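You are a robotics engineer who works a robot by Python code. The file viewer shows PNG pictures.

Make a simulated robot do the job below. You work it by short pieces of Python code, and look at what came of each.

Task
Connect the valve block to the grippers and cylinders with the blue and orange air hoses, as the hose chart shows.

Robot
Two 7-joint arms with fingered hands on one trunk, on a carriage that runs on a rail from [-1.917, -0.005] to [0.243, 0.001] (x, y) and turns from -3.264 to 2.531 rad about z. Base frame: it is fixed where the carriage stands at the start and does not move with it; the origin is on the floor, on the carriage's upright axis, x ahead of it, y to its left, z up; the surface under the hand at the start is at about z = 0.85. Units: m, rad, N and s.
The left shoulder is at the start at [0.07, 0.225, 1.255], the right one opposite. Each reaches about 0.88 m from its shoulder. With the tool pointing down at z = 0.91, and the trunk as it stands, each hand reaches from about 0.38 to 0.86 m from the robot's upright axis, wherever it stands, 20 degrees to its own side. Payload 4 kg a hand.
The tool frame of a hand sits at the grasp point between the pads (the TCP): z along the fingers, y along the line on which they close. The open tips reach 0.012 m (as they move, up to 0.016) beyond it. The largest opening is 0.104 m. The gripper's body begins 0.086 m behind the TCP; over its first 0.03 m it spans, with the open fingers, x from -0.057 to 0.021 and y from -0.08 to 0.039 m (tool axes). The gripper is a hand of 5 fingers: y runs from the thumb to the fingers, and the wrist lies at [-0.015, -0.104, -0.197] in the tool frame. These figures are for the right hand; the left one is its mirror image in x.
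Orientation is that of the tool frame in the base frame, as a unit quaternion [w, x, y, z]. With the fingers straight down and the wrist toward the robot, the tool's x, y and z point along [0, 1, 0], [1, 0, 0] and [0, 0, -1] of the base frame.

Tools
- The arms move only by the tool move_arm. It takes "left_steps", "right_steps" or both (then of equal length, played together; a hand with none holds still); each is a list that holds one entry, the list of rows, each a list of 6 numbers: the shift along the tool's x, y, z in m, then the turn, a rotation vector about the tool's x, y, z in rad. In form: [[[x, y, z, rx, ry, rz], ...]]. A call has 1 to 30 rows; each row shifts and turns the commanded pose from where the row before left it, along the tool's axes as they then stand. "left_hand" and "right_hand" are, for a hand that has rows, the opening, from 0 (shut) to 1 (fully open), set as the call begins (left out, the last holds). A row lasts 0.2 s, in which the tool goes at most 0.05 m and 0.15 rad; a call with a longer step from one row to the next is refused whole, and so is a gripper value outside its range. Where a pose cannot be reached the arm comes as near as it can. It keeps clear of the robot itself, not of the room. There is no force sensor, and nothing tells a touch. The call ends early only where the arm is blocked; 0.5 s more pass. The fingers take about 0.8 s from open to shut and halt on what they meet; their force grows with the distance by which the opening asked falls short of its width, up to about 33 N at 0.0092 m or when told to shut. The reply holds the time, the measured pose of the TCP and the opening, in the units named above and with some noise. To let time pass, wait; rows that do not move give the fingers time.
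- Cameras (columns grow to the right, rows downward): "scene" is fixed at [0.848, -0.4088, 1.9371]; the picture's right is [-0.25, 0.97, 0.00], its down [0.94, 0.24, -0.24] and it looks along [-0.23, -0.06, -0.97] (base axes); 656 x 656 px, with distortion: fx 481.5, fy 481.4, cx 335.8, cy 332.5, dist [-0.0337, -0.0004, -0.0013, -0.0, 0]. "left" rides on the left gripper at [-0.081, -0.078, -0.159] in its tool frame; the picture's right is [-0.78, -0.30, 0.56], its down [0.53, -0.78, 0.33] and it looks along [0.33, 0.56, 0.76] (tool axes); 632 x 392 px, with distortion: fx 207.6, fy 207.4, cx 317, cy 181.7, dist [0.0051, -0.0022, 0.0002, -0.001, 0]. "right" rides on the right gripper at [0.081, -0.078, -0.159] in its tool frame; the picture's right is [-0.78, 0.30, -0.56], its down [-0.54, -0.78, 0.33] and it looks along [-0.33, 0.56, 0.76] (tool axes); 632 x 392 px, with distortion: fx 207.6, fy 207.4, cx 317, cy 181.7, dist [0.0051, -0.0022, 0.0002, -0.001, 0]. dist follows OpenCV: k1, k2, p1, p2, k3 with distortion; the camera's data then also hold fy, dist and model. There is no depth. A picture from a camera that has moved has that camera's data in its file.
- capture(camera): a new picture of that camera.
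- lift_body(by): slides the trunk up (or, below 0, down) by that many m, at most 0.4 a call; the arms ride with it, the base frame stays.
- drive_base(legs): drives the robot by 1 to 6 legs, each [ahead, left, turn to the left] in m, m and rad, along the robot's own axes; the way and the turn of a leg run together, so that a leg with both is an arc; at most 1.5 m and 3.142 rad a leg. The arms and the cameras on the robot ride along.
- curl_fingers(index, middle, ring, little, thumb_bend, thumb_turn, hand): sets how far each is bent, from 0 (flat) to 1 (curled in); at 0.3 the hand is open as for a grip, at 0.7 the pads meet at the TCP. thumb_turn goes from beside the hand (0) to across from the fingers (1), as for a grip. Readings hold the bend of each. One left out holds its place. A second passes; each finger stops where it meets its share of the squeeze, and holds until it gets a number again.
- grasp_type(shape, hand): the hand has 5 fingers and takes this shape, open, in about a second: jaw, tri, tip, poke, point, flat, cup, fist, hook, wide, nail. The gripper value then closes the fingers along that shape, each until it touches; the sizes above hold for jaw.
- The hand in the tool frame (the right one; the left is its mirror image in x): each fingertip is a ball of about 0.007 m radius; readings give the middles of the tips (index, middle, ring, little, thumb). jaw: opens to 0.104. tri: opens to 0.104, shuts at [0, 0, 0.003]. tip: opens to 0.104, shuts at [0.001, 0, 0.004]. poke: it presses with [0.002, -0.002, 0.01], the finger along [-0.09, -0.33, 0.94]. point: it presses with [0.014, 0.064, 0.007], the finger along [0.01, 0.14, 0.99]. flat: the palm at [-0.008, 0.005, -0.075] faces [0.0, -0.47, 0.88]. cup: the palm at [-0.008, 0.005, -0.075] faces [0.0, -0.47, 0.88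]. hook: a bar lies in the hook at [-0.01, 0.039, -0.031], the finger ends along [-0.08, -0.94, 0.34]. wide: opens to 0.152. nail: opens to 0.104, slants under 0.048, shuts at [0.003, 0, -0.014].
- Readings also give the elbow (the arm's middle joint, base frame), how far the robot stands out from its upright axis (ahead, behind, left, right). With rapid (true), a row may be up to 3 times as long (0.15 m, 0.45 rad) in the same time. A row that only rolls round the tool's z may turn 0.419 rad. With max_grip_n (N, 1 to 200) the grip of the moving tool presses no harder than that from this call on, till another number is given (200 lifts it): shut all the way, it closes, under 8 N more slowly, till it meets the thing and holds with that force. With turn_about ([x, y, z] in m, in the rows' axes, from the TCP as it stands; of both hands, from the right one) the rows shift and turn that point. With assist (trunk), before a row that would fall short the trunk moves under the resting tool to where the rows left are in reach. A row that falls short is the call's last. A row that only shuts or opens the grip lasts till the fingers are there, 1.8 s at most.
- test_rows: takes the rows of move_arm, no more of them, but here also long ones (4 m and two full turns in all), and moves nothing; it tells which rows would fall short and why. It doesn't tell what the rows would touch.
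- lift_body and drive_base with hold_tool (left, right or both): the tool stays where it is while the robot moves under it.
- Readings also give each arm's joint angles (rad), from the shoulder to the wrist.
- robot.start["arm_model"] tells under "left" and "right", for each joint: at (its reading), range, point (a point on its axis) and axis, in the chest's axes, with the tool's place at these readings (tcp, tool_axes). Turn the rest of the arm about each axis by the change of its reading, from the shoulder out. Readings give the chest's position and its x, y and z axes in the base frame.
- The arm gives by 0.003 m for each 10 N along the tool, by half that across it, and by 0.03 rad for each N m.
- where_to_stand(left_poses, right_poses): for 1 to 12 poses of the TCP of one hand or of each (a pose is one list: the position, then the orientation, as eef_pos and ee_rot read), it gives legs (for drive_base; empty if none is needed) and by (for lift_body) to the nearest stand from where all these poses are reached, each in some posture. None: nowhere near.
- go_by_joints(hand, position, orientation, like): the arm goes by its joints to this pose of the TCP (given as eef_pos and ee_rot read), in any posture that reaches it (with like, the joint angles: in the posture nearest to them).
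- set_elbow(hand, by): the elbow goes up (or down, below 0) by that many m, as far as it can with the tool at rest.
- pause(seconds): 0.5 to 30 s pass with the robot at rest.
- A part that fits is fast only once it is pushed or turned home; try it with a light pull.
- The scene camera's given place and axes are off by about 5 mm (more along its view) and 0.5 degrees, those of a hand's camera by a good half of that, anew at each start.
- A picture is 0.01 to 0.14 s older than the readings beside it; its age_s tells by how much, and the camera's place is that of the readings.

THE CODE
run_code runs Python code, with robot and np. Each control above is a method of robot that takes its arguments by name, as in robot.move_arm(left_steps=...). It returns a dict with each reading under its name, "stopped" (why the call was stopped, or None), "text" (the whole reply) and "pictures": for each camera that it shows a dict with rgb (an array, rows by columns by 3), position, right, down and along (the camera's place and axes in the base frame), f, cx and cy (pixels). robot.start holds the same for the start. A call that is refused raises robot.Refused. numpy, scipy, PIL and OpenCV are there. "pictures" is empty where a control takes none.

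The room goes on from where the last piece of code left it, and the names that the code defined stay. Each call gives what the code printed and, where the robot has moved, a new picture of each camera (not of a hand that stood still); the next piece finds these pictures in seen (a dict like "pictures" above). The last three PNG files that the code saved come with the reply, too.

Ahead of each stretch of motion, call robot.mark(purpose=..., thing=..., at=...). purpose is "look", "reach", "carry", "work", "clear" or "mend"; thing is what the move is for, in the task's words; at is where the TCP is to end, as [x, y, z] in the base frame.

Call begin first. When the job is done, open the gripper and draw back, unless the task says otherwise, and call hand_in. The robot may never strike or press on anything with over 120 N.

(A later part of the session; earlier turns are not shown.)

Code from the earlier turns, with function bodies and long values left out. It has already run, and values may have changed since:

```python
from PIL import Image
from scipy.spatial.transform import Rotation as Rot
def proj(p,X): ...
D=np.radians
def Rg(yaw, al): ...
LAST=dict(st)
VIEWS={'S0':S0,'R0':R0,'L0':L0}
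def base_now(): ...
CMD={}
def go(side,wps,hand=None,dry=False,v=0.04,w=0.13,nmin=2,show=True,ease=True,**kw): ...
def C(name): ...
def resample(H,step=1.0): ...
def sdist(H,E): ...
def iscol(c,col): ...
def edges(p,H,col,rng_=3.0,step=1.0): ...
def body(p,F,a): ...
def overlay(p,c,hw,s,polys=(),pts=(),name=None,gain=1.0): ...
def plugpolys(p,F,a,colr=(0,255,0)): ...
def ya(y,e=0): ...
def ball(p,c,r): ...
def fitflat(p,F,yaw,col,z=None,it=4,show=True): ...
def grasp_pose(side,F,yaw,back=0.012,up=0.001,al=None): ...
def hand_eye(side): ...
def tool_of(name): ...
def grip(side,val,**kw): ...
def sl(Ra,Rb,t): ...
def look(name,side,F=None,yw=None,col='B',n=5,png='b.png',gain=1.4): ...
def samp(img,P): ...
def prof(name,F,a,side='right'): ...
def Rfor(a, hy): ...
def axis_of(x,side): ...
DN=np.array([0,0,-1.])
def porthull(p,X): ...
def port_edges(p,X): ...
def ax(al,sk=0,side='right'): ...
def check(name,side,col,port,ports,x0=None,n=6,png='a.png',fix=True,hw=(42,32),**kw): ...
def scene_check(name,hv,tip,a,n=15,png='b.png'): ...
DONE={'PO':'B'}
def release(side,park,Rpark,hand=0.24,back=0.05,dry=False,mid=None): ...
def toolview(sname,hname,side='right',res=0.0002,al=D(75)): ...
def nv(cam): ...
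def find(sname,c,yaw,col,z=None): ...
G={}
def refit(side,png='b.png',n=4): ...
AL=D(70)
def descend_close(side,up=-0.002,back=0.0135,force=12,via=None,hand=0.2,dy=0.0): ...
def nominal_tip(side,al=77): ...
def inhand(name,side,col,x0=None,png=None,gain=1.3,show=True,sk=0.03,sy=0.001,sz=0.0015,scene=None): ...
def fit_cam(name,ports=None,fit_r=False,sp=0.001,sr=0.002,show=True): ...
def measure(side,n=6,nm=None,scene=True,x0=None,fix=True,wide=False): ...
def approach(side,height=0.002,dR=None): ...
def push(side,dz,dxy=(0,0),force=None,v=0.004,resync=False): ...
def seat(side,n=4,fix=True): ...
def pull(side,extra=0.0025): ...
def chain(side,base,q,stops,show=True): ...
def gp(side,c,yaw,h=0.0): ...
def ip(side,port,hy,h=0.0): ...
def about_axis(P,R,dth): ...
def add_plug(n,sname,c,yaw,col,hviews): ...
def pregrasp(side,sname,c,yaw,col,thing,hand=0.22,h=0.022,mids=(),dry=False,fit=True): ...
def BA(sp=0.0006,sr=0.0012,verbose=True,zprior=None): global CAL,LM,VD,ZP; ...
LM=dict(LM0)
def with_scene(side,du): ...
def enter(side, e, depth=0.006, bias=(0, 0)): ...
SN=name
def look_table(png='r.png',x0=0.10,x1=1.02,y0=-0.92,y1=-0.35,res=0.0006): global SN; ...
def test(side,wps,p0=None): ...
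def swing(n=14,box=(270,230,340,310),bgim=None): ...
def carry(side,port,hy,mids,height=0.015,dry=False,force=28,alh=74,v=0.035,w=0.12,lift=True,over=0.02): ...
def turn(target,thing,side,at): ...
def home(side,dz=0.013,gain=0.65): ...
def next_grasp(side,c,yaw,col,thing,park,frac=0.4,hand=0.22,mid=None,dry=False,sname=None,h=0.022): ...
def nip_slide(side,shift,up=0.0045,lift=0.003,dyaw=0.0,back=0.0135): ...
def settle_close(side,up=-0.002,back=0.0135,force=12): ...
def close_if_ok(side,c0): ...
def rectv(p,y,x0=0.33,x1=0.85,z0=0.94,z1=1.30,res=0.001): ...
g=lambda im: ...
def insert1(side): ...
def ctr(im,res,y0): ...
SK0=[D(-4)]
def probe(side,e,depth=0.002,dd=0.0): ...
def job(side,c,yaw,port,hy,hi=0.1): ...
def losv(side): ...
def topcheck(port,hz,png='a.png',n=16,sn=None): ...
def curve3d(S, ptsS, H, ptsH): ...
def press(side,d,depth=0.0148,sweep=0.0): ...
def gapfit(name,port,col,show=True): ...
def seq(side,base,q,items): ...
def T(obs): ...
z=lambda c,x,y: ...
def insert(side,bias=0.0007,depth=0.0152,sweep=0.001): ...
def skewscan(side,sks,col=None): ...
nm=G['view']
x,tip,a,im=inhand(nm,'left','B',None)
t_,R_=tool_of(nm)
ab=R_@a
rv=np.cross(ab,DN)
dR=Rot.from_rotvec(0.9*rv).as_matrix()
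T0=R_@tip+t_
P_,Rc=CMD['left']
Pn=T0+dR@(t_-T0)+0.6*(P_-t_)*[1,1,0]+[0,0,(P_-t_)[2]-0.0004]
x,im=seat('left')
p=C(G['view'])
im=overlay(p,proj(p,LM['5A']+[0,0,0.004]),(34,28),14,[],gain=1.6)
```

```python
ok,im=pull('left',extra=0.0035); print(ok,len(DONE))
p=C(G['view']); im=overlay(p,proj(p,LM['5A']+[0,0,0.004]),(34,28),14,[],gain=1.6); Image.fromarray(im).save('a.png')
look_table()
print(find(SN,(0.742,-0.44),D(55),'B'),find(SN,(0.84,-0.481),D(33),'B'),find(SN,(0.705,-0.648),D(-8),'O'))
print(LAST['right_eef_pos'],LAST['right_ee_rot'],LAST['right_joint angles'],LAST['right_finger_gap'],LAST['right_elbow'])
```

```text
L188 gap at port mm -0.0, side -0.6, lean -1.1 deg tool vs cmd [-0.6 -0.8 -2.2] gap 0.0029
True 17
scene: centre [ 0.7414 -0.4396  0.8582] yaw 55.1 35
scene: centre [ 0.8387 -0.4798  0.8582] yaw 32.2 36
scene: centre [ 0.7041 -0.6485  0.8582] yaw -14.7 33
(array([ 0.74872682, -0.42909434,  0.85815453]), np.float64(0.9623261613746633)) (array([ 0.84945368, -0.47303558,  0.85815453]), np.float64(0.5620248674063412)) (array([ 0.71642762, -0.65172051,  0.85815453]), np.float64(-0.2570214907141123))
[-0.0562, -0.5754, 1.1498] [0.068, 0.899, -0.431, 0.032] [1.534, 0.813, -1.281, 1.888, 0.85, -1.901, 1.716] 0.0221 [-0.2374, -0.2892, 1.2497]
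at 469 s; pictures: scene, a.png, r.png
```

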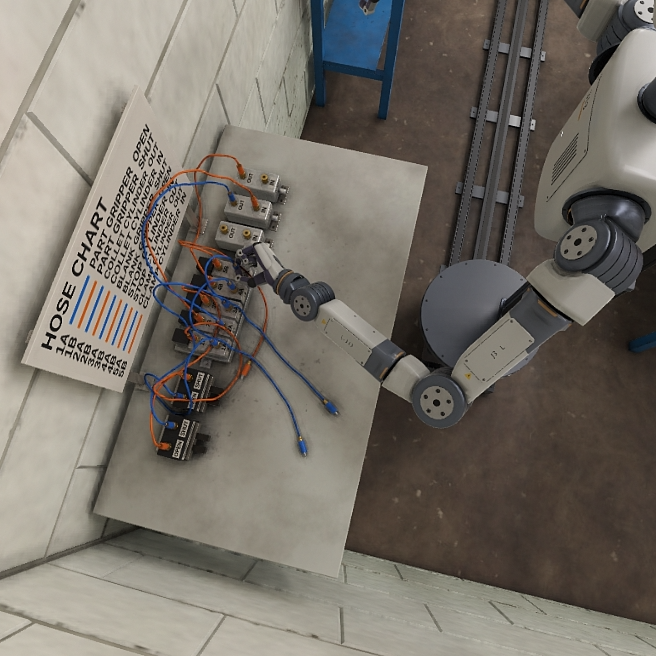

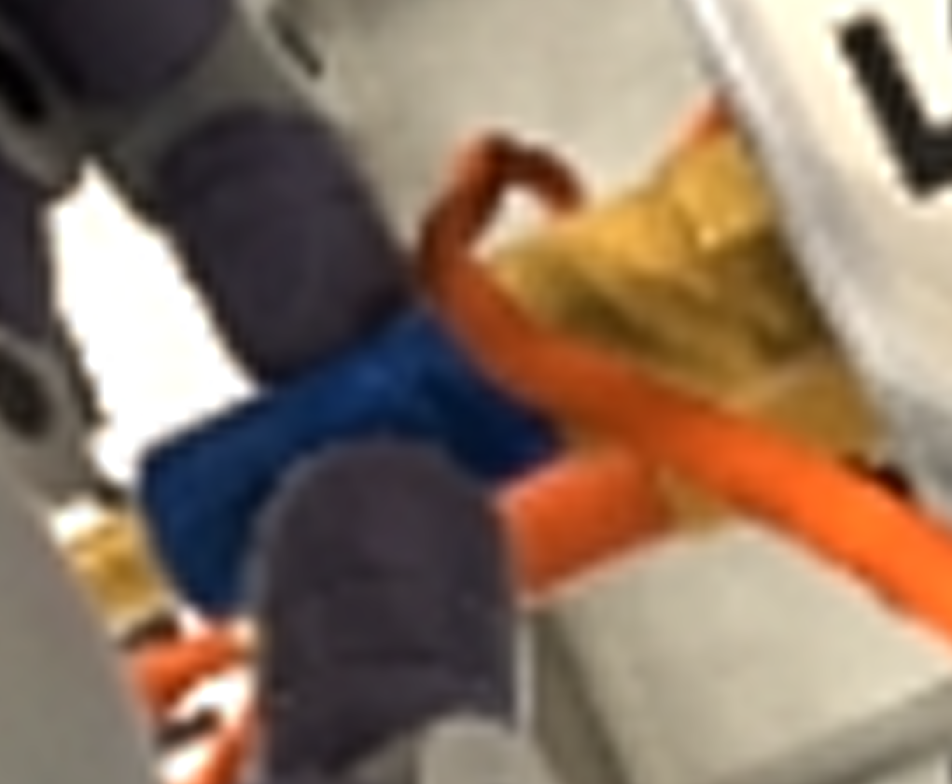

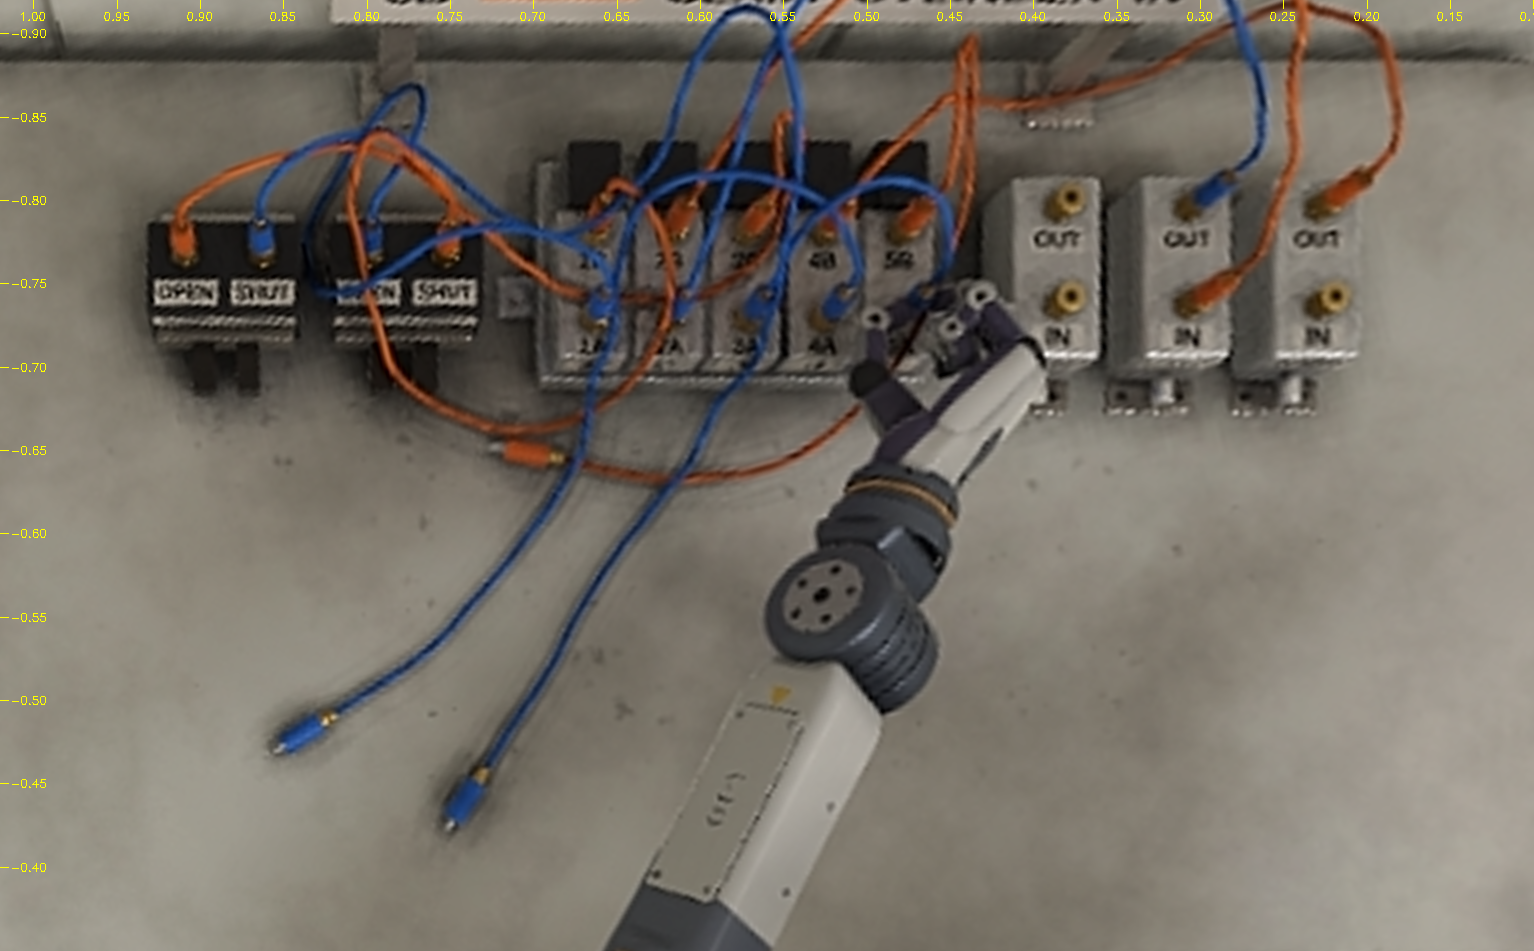

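```python
b=base_now(); qR=np.array(LAST['right_joint angles'])
for h in (-0.45,-0.6,-0.75):
    bb=(b[0],b[1],h,b[3]); print('right',h)
    seq('right',bb,qR,[('g',(0.7414,-0.4396),55),('i','c1o',-95),('g',(0.8387,-0.4798),32),('i','c3i',-88),('g',(0.704,-0.6485),-15),('i','c1i',-92)])
for k,v in VIEWS.items():
    if v['cam']=='right' and 'q' in v: print(k,np.round(v['tcp'],2),np.round(v['q'],1),end=' | ')
```

```text
right -0.45
  g0.74  [ 1.1  0.7 -1.5  1.5  0.7 -0.7  1.4] margin 0.18 err 0.000 elbow [ 0.32 -0.53  1.13] min z 1.13 9
  c1o    [ 1.   1.5 -1.7  1.7 -0.6 -0.9  1. ] margin 0.34 err 0.000 elbow [ 0.09 -0.55  1.22] min z 1.14 22
  g0.84  [ 1.   0.4 -1.1  1.   0.4 -0.9  1.5] margin 0.49 err 0.000 elbow [ 0.4  -0.45  1.08] min z 1.08 18
  c3i    [ 1.3  1.9 -2.3  1.9 -1.1 -0.9  1.3] margin 0.10 err 0.000 elbow [-0.02 -0.49  1.27] min z 1.09 24
  g0.70  [ 1.   0.6 -1.3  1.1  0.4 -1.3  2.1] margin 0.24 err 0.000 elbow [ 0.35 -0.51  1.11] min z 1.11 19
  c1i    [ 0.9  1.5 -1.8  1.9 -0.6 -1.   0.9] margin 0.30 err 0.000 elbow [ 0.08 -0.55  1.23] min z 1.12 21
right -0.6
  g0.74  [ 1.1  0.5 -1.5  1.3  0.7 -0.7  1.3] margin 0.17 err 0.000 elbow [ 0.31 -0.5   1.12] min z 1.12 11
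  c1o    [ 1.   1.3 -1.6  1.7 -0.5 -0.9  0.8] margin 0.45 err 0.000 elbow [ 0.07 -0.54  1.19] min z 1.13 22
  g0.84  [ 1.   0.1 -1.1  0.8  0.4 -0.8  1.3] margin 0.52 err 0.000 elbow [ 0.4  -0.41  1.08] min z 1.08 18
  c3i    [ 1.   1.7 -2.   1.9 -1.  -0.9  1.2] margin 0.17 err 0.000 elbow [-0.04 -0.5   1.26] min z 1.09 24
  g0.70  [ 1.   0.3 -1.1  0.9  0.3 -1.3  2. ] margin 0.30 err 0.000 elbow [ 0.35 -0.46  1.08] min z 1.08 19
  c1i    [ 0.9  1.3 -1.6  1.8 -0.6 -1.   0.8] margin 0.31 err 0.000 elbow [ 0.05 -0.54  1.19] min z 1.09 21
right -0.75
  g0.74  [ 1.1  0.3 -1.5  1.2  0.8 -0.7  1.1] margin 0.16 err 0.000 elbow [ 0.3  -0.47  1.11] min z 1.11 12
  c1o    [ 1.   1.1 -1.6  1.6 -0.5 -0.8  0.7] margin 0.57 err 0.000 elbow [ 0.05 -0.53  1.16] min z 1.12 22
  g0.84  [ 1.1 -0.3 -1.1  0.2  0.5 -0.6  1.1] margin 0.15 err 0.000 elbow [ 0.43 -0.34  1.13] min z 1.12 18
  c3i    [ 0.9  1.5 -1.7  1.9 -1.  -0.8  1.1] margin 0.26 err 0.000 elbow [-0.07 -0.48  1.23] min z 1.11 24
  g0.70  [ 1.1  0.  -1.   0.5  0.1 -1.1  1.9] margin 0.39 err 0.000 elbow [ 0.36 -0.41  1.1 ] min z 1.10 19
  c1i    [ 0.9  1.1 -1.6  1.8 -0.5 -0.9  0.6] margin 0.35 err 0.000 elbow [ 0.03 -0.52  1.16] min z 1.09 21
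R0 [ 0.36 -0.48  1.21] [-0.1  1.2  1.   2.1  1.4 -1.9  0.2] | R1 [ 0.66 -0.43  1.21] [-0.1  1.2  1.   2.1  1.4 -1.9  0.2] | R2 [ 0.96 -0.57  0.9 ] [ 0.5  0.8 -0.1  1.1  0.2 -0.9  1.6] | R3 [ 0.95 -0.57  0.87] [ 0.4  0.8 -0.1  1.1  0.1 -0.9  1.7] | R4 [ 0.94 -0.57  0.87] [ 0.4  0.8 -0.1  1.1  0.1 -0.9  1.7] | R5 [ 0.95 -0.57  0.87] [ 0.4  0.8 -0.1  1.1  0.1 -0.9  1.7] | R6 [ 0.94 -0.57  0.86] [ 0.4  0.8 -0.1  1.1  0.1 -0.9  1.7] | R7 [ 0.94 -0.57  0.86] [ 0.4  0.8 -0.1  1.1  0.1 -0.9  1.7] | R8 [ 0.94 -0.59  0.98] [ 0.5  1.  -0.3  1.3  0.3 -1.   1.2] | R9 [ 0.9  -0.62  1.09] [ 0.6  1.4 -0.6  1.5  0.5 -0.9 -0.1] | R10 [ 0.99 -0.63  0.89] [ 1.1  0.7 -0.3  0.2  0.3 -0.7  1. ] | R11 [ 0.99 -0.62  0.89] [ 1.   0.8 -0.3  0.6  0.3 -1.   1.1] | R12 [ 0.99 -0.62  0.84] [ 1.   0.8 -0.3  0.4  0.3 -0.8  1.1] | R13 [ 0.99 -0.62  0.84] [ 1.   0.8 -0.3  0.4  0.3 -0.8  1.1] | R14 [ 0.97 -0.61  0.95] [ 0.9  0.9 -0.4  1.   0.2 -1.2  0.8] | R15 [ 0.9  -0.62  1.01] [ 0.6  1.2 -0.5  1.5  0.3 -1.2  0.5] | R16 [ 0.95 -0.52  1.2 ] [ 1.3  0.9 -0.6  1.3  0.2 -1.6  0.1] | R17 [ 0.98 -0.39  1.23] [ 1.4  0.6 -0.7  1.3  0.  -1.7  0.2] | R18 [ 1.   -0.67  1.24] [ 1.8  0.7 -0.8  0.1  0.1 -0.9 -0.3] | R19 [ 0.8  -0.76  0.96] [ 0.6  1.5 -0.8  1.3  0.2 -1.   0.2] | R20 [ 0.8  -0.77  0.94] [ 0.5  1.4 -0.9  1.3 -0.  -1.   0.5] | R21 [ 0.8  -0.77  0.94] [ 0.5  1.4 -0.9  1.3 -0.  -1.   0.5] | R22 [ 0.8  -0.76  0.94] [ 0.5  1.4 -0.9  1.3 -0.  -1.   0.5] | R23 [ 0.8  -0.77  0.94] [ 0.5  1.4 -0.9  1.3 -0.  -1.   0.5] | R24 [ 0.8  -0.76  0.93] [ 0.5  1.4 -0.9  1.3 -0.1 -1.   0.5] | R25 [ 0.8  -0.76  0.93] [ 0.5  1.4 -0.9  1.3 -0.1 -1.   0.5] | R26 [ 0.8  -0.77  0.93] [ 0.5  1.4 -0.9  1.3 -0.  -1.   0.5] | R31 [ 0.81 -0.53  0.89] [ 0.3  1.5 -0.7  1.8  0.5 -1.2  2.6] | R32 [ 0.81 -0.53  0.86] [ 0.3  1.5 -0.7  1.8  0.4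 -1.2  2.6] | R33 [ 0.81 -0.53  0.88] [ 0.3  1.5 -0.7  1.8  0.5 -1.2  2.6] | R34 [ 0.82 -0.53  0.87] [ 0.4  1.3 -0.6  1.7  0.6 -1.4  2.2] | R35 [ 0.82 -0.53  0.84] [ 0.4  1.3 -0.7  1.7  0.6 -1.3  2.2] | R36 [ 0.54 -0.78  0.96] [ 0.4  2.  -1.5  1.9 -0.2 -1.1  1.4] | R37 [ 0.54 -0.78  0.94] [ 0.4  2.  -1.5  1.9 -0.2 -1.1  1.4] | R38 [ 0.54 -0.78  0.94] [ 0.4  2.  -1.5  1.9 -0.2 -1.1  1.4] | R39 [ 0.54 -0.78  0.93] [ 0.4  2.  -1.6  1.8 -0.3 -1.1  1.4] | R40 [ 0.54 -0.78  0.93] [ 0.4  2.  -1.6  1.9 -0.3 -1.1  1.4] | R101 [ 0.74 -0.56  0.87] [ 0.7  1.6 -1.1  1.9  0.7 -1.2  2.4] | R102 [ 0.74 -0.56  0.84] [ 0.6  1.6 -1.2  1.8  0.7 -1.2  2.5] | R103 [ 0.91 -0.77  0.96] [ 0.7  1.2 -0.7  0.9 -0.1 -0.6  0.1] | R104 [ 0.91 -0.77  0.94] [ 0.7  1.1 -0.7  0.9 -0.1 -0.6  0.2] | R105 [ 0.91 -0.77  0.94] [ 0.7  1.1 -0.7  0.9 -0.2 -0.6  0.2] | R106 [ 0.91 -0.76  0.93] [ 0.7  1.1 -0.7  0.9 -0.2 -0.6  0.2] | R107 [ 0.91 -0.76  0.93] [ 0.7  1.1 -0.7  0.9 -0.2 -0.6  0.2] | R108 [ 0.94 -0.6   0.87] [ 0.7  0.8 -0.1  1.   0.1 -1.3  1.4] | R109 [ 0.94 -0.6   0.84] [ 0.7  0.8 -0.1  1.   0.1 -1.2  1.4] | R110 [ 0.87 -0.77  0.96] [ 0.5  1.4 -0.8  1.2 -0.1 -0.5  0.4] | R111 [ 0.87 -0.76  0.94] [ 0.5  1.4 -0.8  1.1 -0.2 -0.5  0.4] | R112 [ 0.87 -0.77  0.94] [ 0.5  1.4 -0.8  1.1 -0.2 -0.5  0.5] | R113 [ 0.87 -0.77  0.93] [ 0.5  1.3 -0.8  1.1 -0.2 -0.5  0.5] | R114 [ 0.87 -0.77  0.93] [ 0.5  1.4 -0.8  1.1 -0.2 -0.5  0.5] | R115 [ 0.62 -0.51  0.87] [ 1.5  1.9 -2.   2.2  0.4 -1.1  2.2] | R116 [ 0.62 -0.51  0.84] [ 1.5  1.8 -2.1  2.2  0.4 -1.   2.2] | R117 [ 0.63 -0.78  0.96] [ 1.3  1.7 -1.8  1.7 -0.1 -1.1  0.6] | R118 [ 0.63 -0.78  0.95] [ 1.3  1.7 -1.9  1.7 -0.1 -1.1  0.7] | R119 [ 0.63 -0.78  0.94] [ 1.3  1.7 -1.9  1.7 -0.1 -1.1  0.7] | R120 [ 0.63 -0.78  0.93] [ 1.3  1.7 -1.9  1.7 -0.1 -1.1  0.8] | R121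 [ 0.63 -0.78  0.93] [ 1.3  1.7 -1.9  1.7 -0.1 -1.1  0.7] | R122 [ 0.69 -0.55  0.87] [ 1.5  1.8 -2.   1.9  0.7 -0.7  1.7] | R123 [ 0.69 -0.55  0.87] [ 1.5  1.8 -2.   1.9  0.7 -0.7  1.7] | R124 [ 0.7  -0.55  0.84] [ 1.5  1.7 -2.   1.9  0.6 -0.7  1.8] | R125 [ 0.63 -0.73  0.96] [ 1.6  1.8 -2.1  1.9 -0.1 -1.1  0.6] | R126 [ 0.63 -0.73  0.94] [ 1.6  1.8 -2.1  1.9 -0.2 -1.1  0.6] | R127 [ 0.63 -0.73  0.94] [ 1.5  1.8 -2.1  1.9 -0.2 -1.1  0.7] | R128 [ 0.63 -0.73  0.93] [ 1.5  1.7 -2.1  1.8 -0.2 -1.1  0.7] | R129 [ 0.63 -0.73  0.93] [ 1.5  1.8 -2.1  1.9 -0.2 -1.1  0.7] | R130 [ 0.84 -0.42  0.87] [ 1.3  1.  -1.6  1.7  0.7 -1.6  2.5] | R131 [ 0.84 -0.42  0.85] [ 1.3  1.  -1.6  1.6  0.7 -1.6  2.6] | R132 [ 0.84 -0.42  0.86] [ 1.3  1.  -1.6  1.7  0.7 -1.6  2.6] | R133 [ 0.82 -0.52  0.85] [ 1.3  1.2 -1.6  1.6  0.7 -1.4  2.4] | R134 [ 0.82 -0.51  0.84] [ 1.3  1.2 -1.6  1.6  0.7 -1.4  2.5] | R135 [ 0.67 -0.78  0.96] [ 1.5  0.7 -1.9  1.   0.3 -1.3  0.5] | R136 [ 0.67 -0.78  0.95] [ 1.5  0.6 -2.   1.   0.3 -1.3  0.6] | R137 [ 0.67 -0.78  0.94] [ 1.5  0.6 -2.   1.   0.3 -1.3  0.6] | R138 [ 0.67 -0.77  0.95] [ 1.5  0.6 -2.   1.   0.3 -1.3  0.6] | R139 [ 0.67 -0.77  0.95] [ 1.5  0.6 -2.   1.   0.3 -1.3  0.6] | R140 [ 0.67 -0.78  0.94] [ 1.5  0.6 -2.   1.   0.3 -1.3  0.6] | R141 [ 0.67 -0.78  0.94] [ 1.5  0.6 -2.   1.   0.3 -1.3  0.6] | R142 [ 0.67 -0.78  0.94] [ 1.4  0.6 -2.   1.   0.3 -1.3  0.6] | R143 [ 0.67 -0.78  0.93] [ 1.4  0.6 -2.   1.   0.3 -1.3  0.6] | R144 [ 0.67 -0.78  0.93] [ 1.4  0.6 -2.   1.   0.3 -1.3  0.6] | R145 [ 0.66 -0.49  1.08] [ 1.5  0.8 -1.3  1.9  0.8 -1.9  1.7] |
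at 469 s; pictures: none, as the robot has not moved
```

```python
P_,R_=CMD['left']; Rp=sl(R_,Rg(D(185),-AL),0.35); park=np.array([0.475,-0.56,1.07])
release('left',park,Rp,dry=True)
robot.mark(purpose='clear',thing='plug in 5A',at=park.tolist())
release('left',park,Rp,hand=0.2)
look_table()
```

```text
9 rows
sim q [ 0.3   0.93 -0.3   2.32  0.43 -1.08 -0.1 ] margin 0.19 err 0.0000 min elbow z 1.055
every row is in reach
left fingertips at the last pose, as now bent (base frame): [[0.464, -0.557, 1.079], [0.466, -0.525, 1.115], [0.476, -0.527, 1.131], [0.483, -0.528, 1.142], [0.478, -0.543, 1.074]]
left t 471.9 [0.4764, -0.561, 1.0688] elbow [0.7227, -0.1792, 1.0596] q [ 0.3   0.92 -0.3   2.31  0.43 -1.07 -0.1 ]
at 472 s; pictures: scene, left, r.png
```

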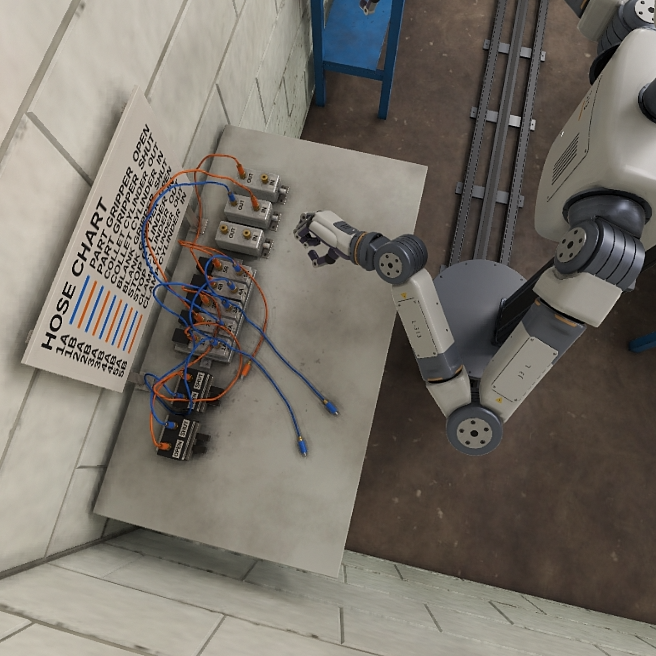

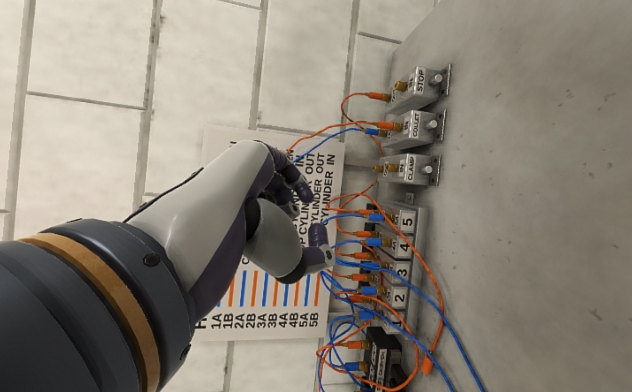

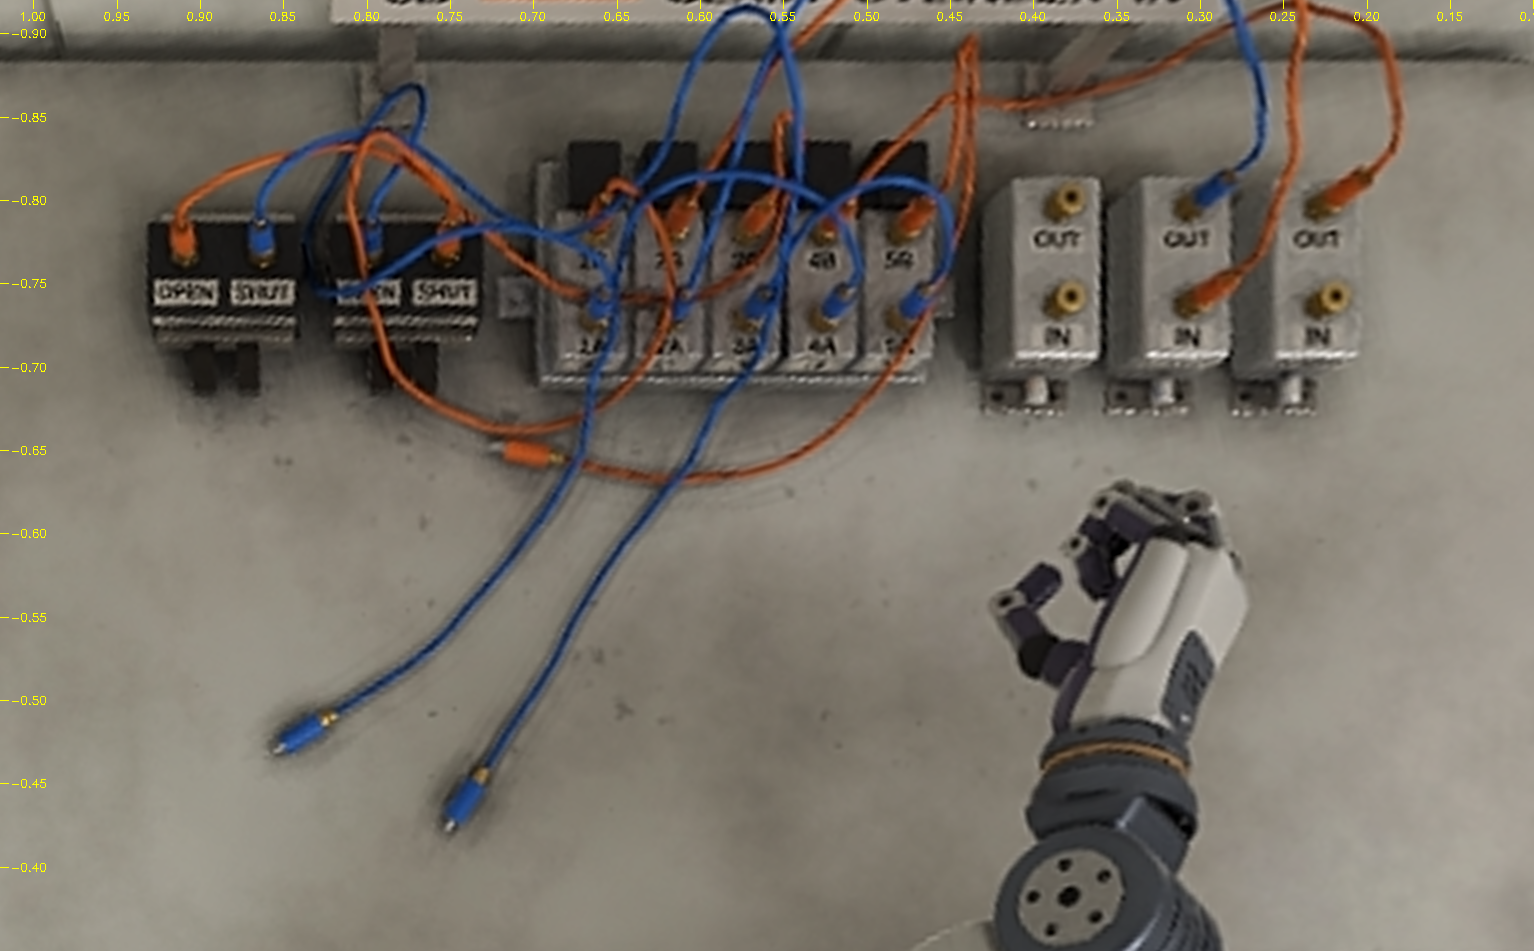

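```python
turn(-0.55,'free end of the 5A hose','right',(0.61,-0.53,1.15))
look_table()
pregrasp('right',SN,(0.7414,-0.4396),55,'B','blue plug of the 5A hose',dry=True)
```

```text
base [ 2.400e-01  1.000e-03 -5.560e-01  1.254e+00] t 475.2 right [0.6041, -0.5329, 1.1502]
scene: centre [ 0.7414 -0.4393  0.8582] yaw 55.5 35
10 rows
sim q [ 1.1   0.61 -1.48  1.43  0.76 -0.73  1.25] margin 0.20 err 0.0000 min elbow z 1.125
every row is in reach
right fingertips at the last pose, as now bent (base frame): [[0.756, -0.452, 0.88], [0.727, -0.456, 0.908], [0.713, -0.47, 0.91], [0.705, -0.481, 0.912], [0.726, -0.43, 0.882]]
at 475 s; pictures: scene, right, left, r.png
```

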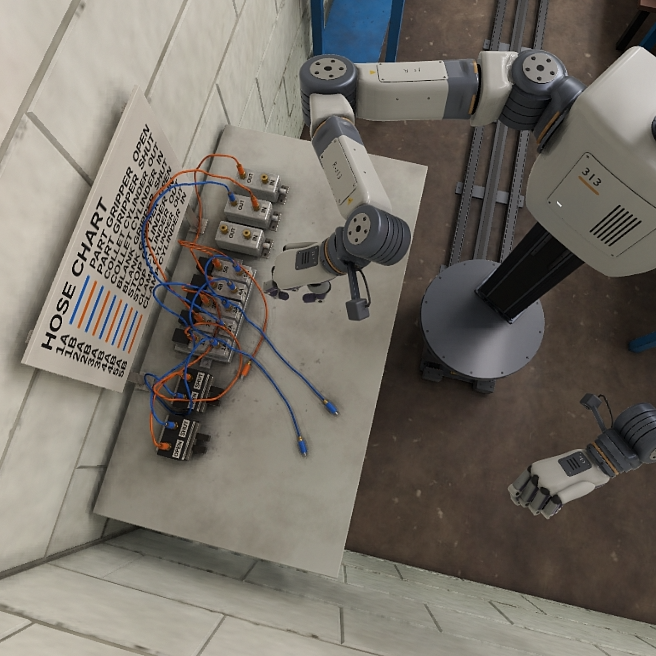

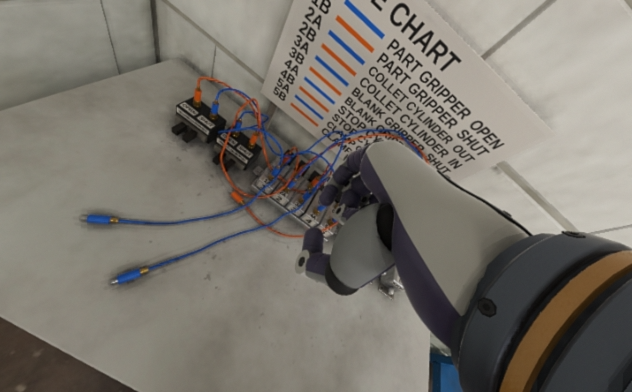

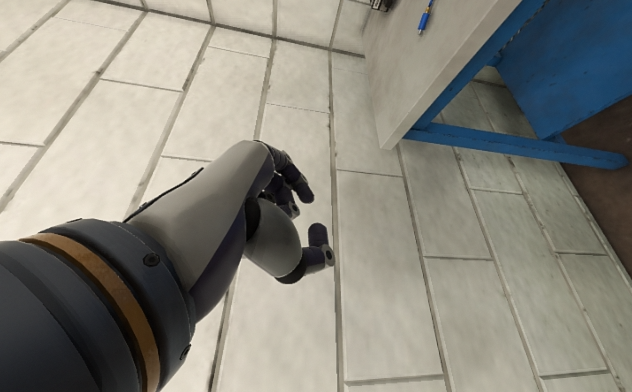

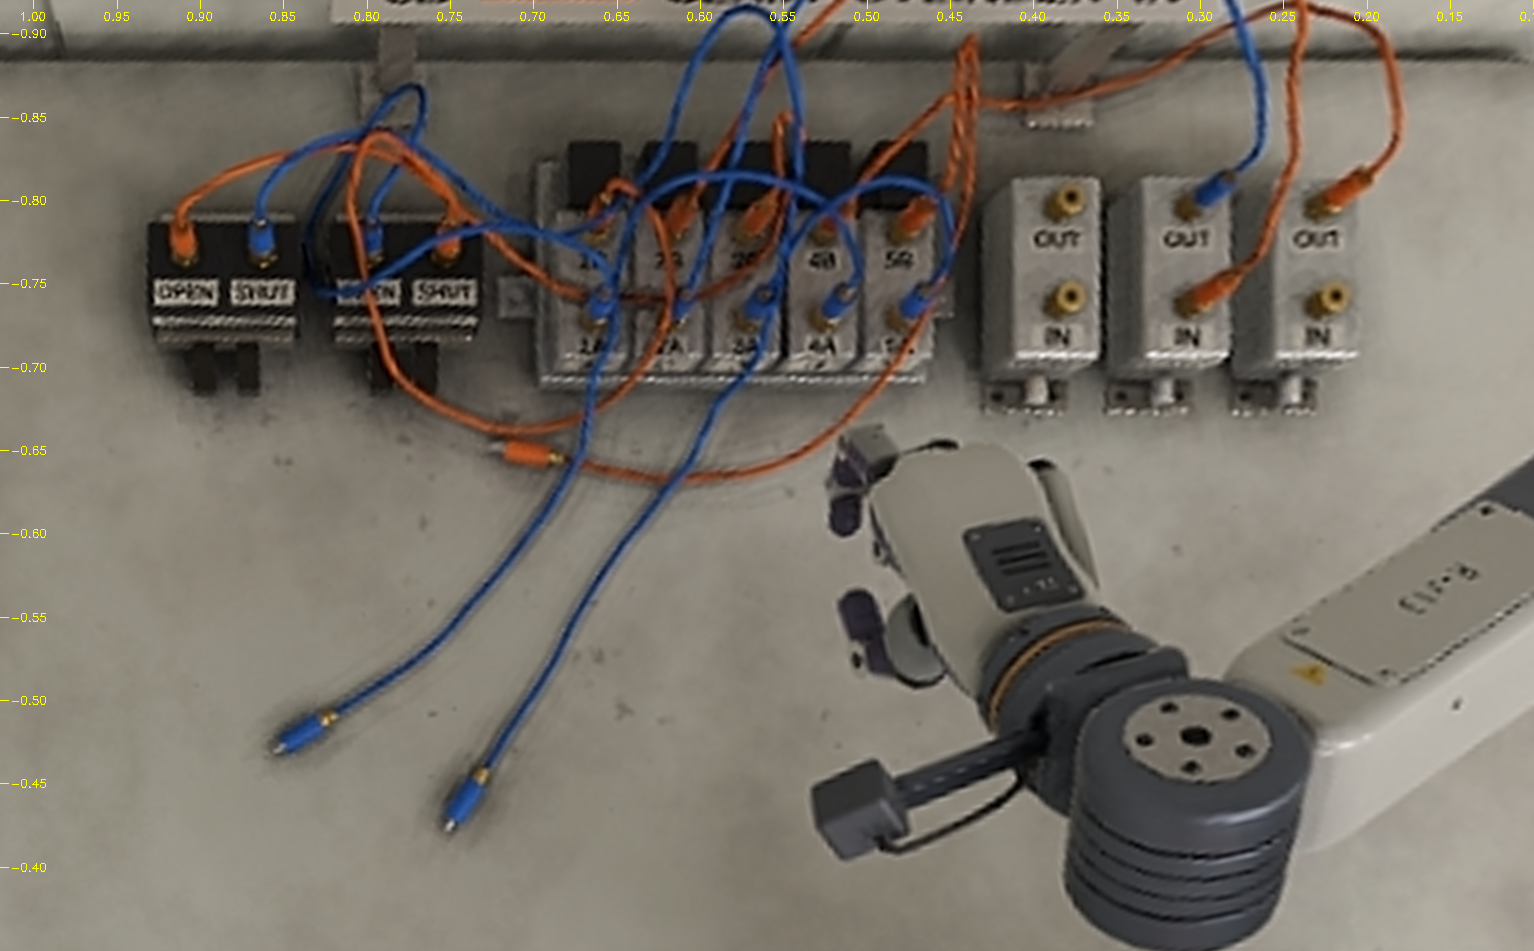

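```python
pregrasp('right',SN,(0.7414,-0.4396),55,'B','free blue plug of the 5A hose',hand=0.2)
```

```text
scene: centre [ 0.7414 -0.4393  0.8582] yaw 55.5 35
right t 477.5 pos [ 0.7432 -0.4397  0.865 ] err mm [ 0.  -1.2 -2.1] rot err [ 0.0016 -0.0019 -0.0012] gap 0.0221 elbow [0.3053, -0.5165, 1.1161] q [1.07, 0.61, -1.43, 1.42, 0.75, -0.75, 1.22]
tool [ 0.742  -0.4415  0.8664] vs cmd mm [-1.2 -3.  -0.7] rot [ 0.0015 -0.0007 -0.0023] tips [[0.7556, -0.4539, 0.8805], [0.7253, -0.4317, 0.8816]]
F [ 0.7474 -0.4308  0.8582] yaw 54.5 centre in tool [-3.7 -1.8  7.4]
at 478 s; pictures: scene, right, b.png
```

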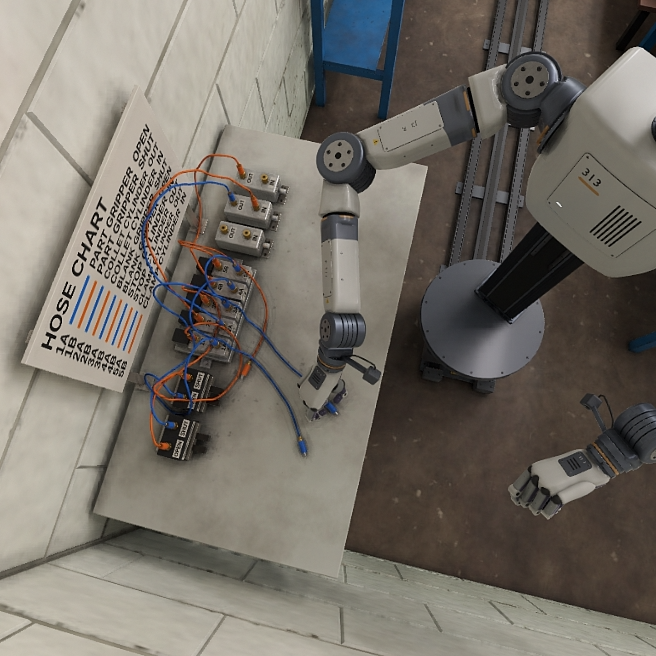

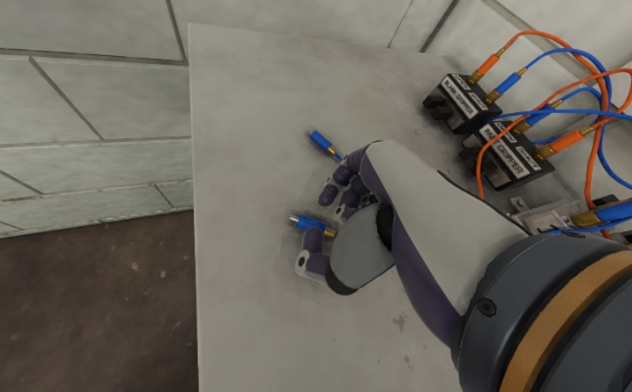

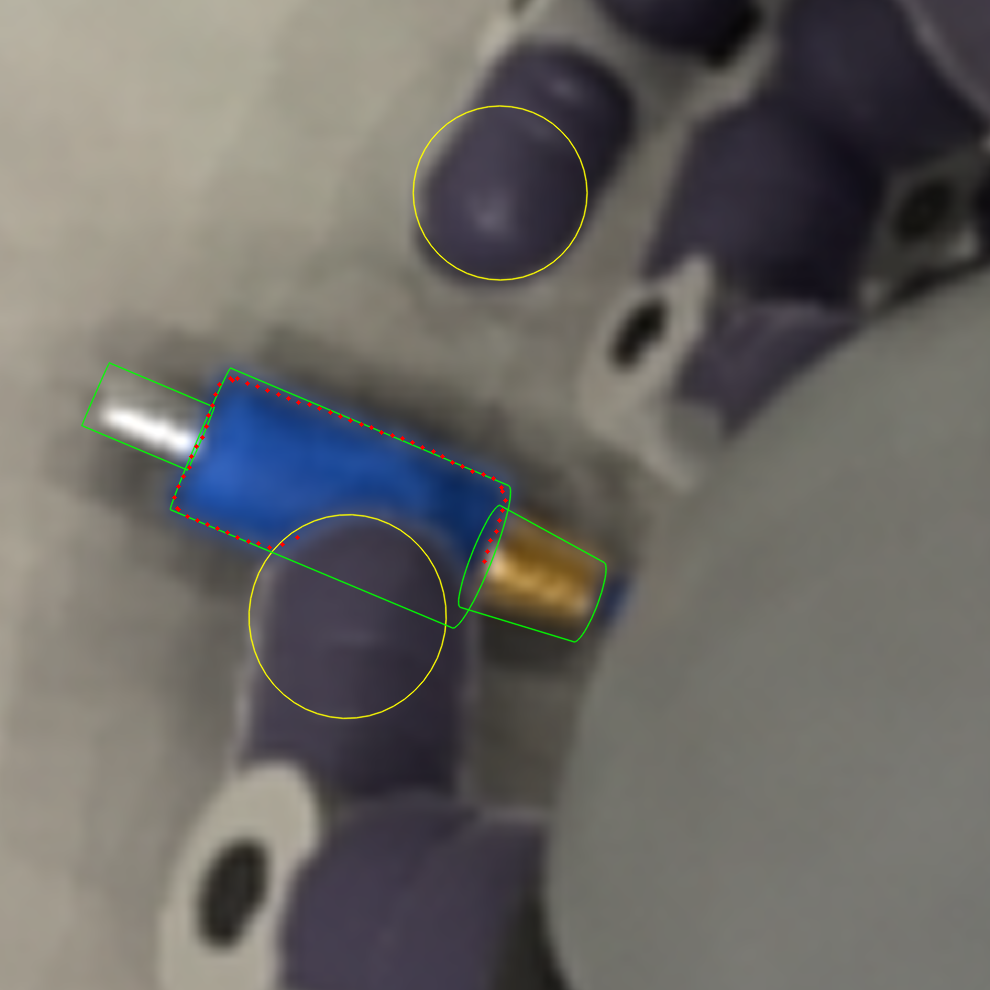

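```python
close_if_ok('right',(0.7414,-0.4396))
R0_=CMD['right'][1]; Ra=lambda al,hy:Rfor(ax(al,0,'right'),D(hy))
R50=Ra(48,-92)
mids=[(0.70,-0.47,0.96,sl(R0_,R50,0.12)),(0.585,-0.54,1.11,sl(R0_,R50,0.5)),(0.46,-0.65,1.20,sl(R0_,R50,0.92)),(0.408,-0.765,1.16,Ra(50,-95)),(0.403,-0.795,1.05,Ra(62,-95))]
Pt=carry('right','c1o',-95,mids,dry=True); print(Pt)
```

```text
right t 478.8 pos [ 0.7434 -0.437   0.8426] err mm [1.6 3.4 0.5] rot err [ 0.001  -0.0014  0.0049] gap 0.0221 elbow [0.3072, -0.5059, 1.1051] q [1.03, 0.58, -1.42, 1.38, 0.71, -0.72, 1.24]
t 479.6 gap 0.01 tips [[0.0031, 0.0112, -0.0137], [0.0025, -0.014, -0.0153]] pos [0.7436, -0.4371, 0.8427]
tool [ 0.7439 -0.437   0.8444] vs cmd mm [2.2 3.4 2.3] rot [ 0.001  -0.001   0.0063] tips [[0.7521, -0.4449, 0.8584], [0.7308, -0.4313, 0.8597]]
F [ 0.7476 -0.4282  0.8582] yaw 55.9 centre in tool [  1.4  -1.8 -14.1]
sim q [ 0.93  1.4  -1.56  1.73 -0.48 -0.85  0.77] margin 0.39 err 0.0000 min elbow z 1.110
22 rows: every row is in reach
[ 0.40393917 -0.79332435  0.95415671]
at 480 s; pictures: scene, right, c.png, b.png
```

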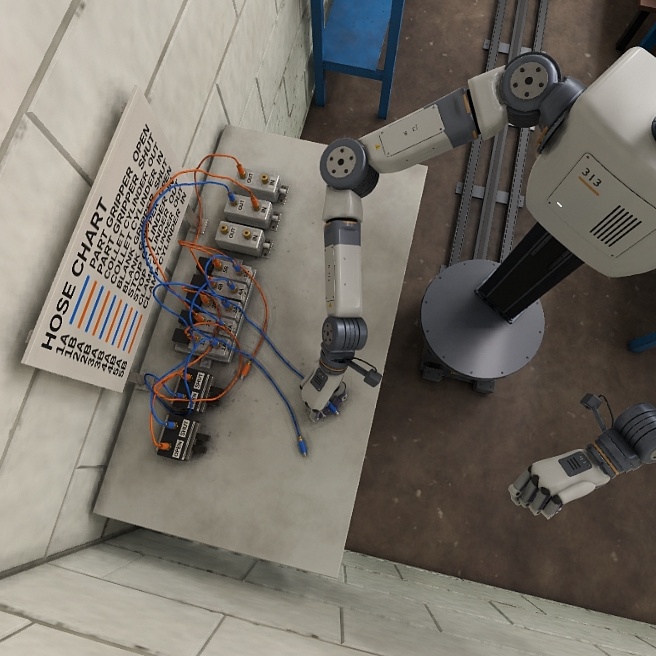

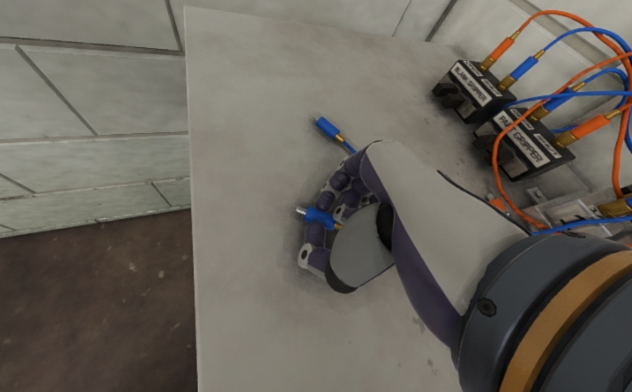

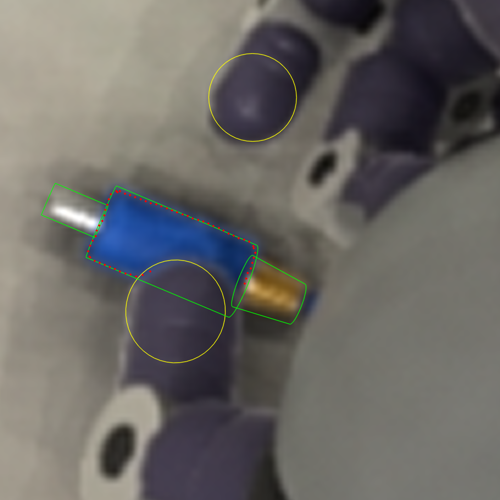

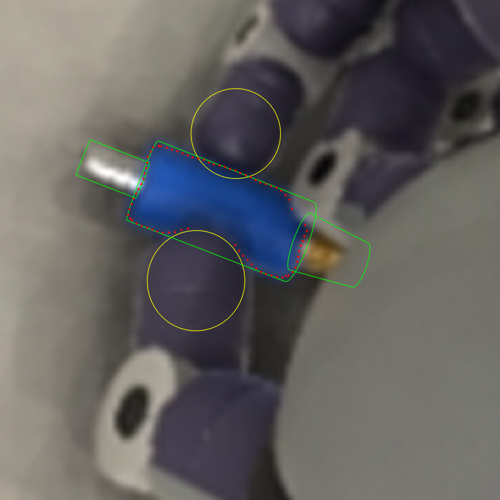

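```python
CMD['right']=(CMD['right'][0]+[0.0018,0.003,0],CMD['right'][1])
robot.mark(purpose='carry',thing='free blue plug of the 5A hose to CLAMP CYLINDER OUT',at=Pt.round(3).tolist())
carry('right','c1o',-95,mids)
SK0[0]=0; e=measure('right',wide=True)
look_table(y0=-1.0)
```

```text
right t 485.2 pos [ 0.4032 -0.7929  0.9559] err mm [-0.7  0.4  1.7] rot err [-0.0011  0.0004  0.0055] gap 0.0064 elbow [0.0664, -0.5456, 1.2188] q [1.14, 1.39, -1.81, 1.73, -0.49, -0.87, 0.83]
R148 cam fix [-0.8  0.5 -0.9 -1.7  1.7  0.5] bias 0.18 {'c2o': (19, 0.4), 'c2i': (26, 0.26), 'c1o': (43, 0.35), 'c1i': (56, 0.25), '5B': (19, 0.29), '4B': (9, 0.1)}
R148 centre [  1.9  -1.3 -11.8] alpha 71.3 skew 3.8 bias -0.38 tip [22.9  0.2 -4.7] tips [[4.8, 9.3, -14.0], [4.3, -12.2, -15.6]] axis [ 0.06  -0.053 -0.997] cost 12
tool vs cmd [-1.5  1.1  0.6] | tip - port [-0.3 -2.2 16.3] lateral -1.1 depth 2.0 gap 0.0064
at 486 s; pictures: scene, right, a.png, r.png
```

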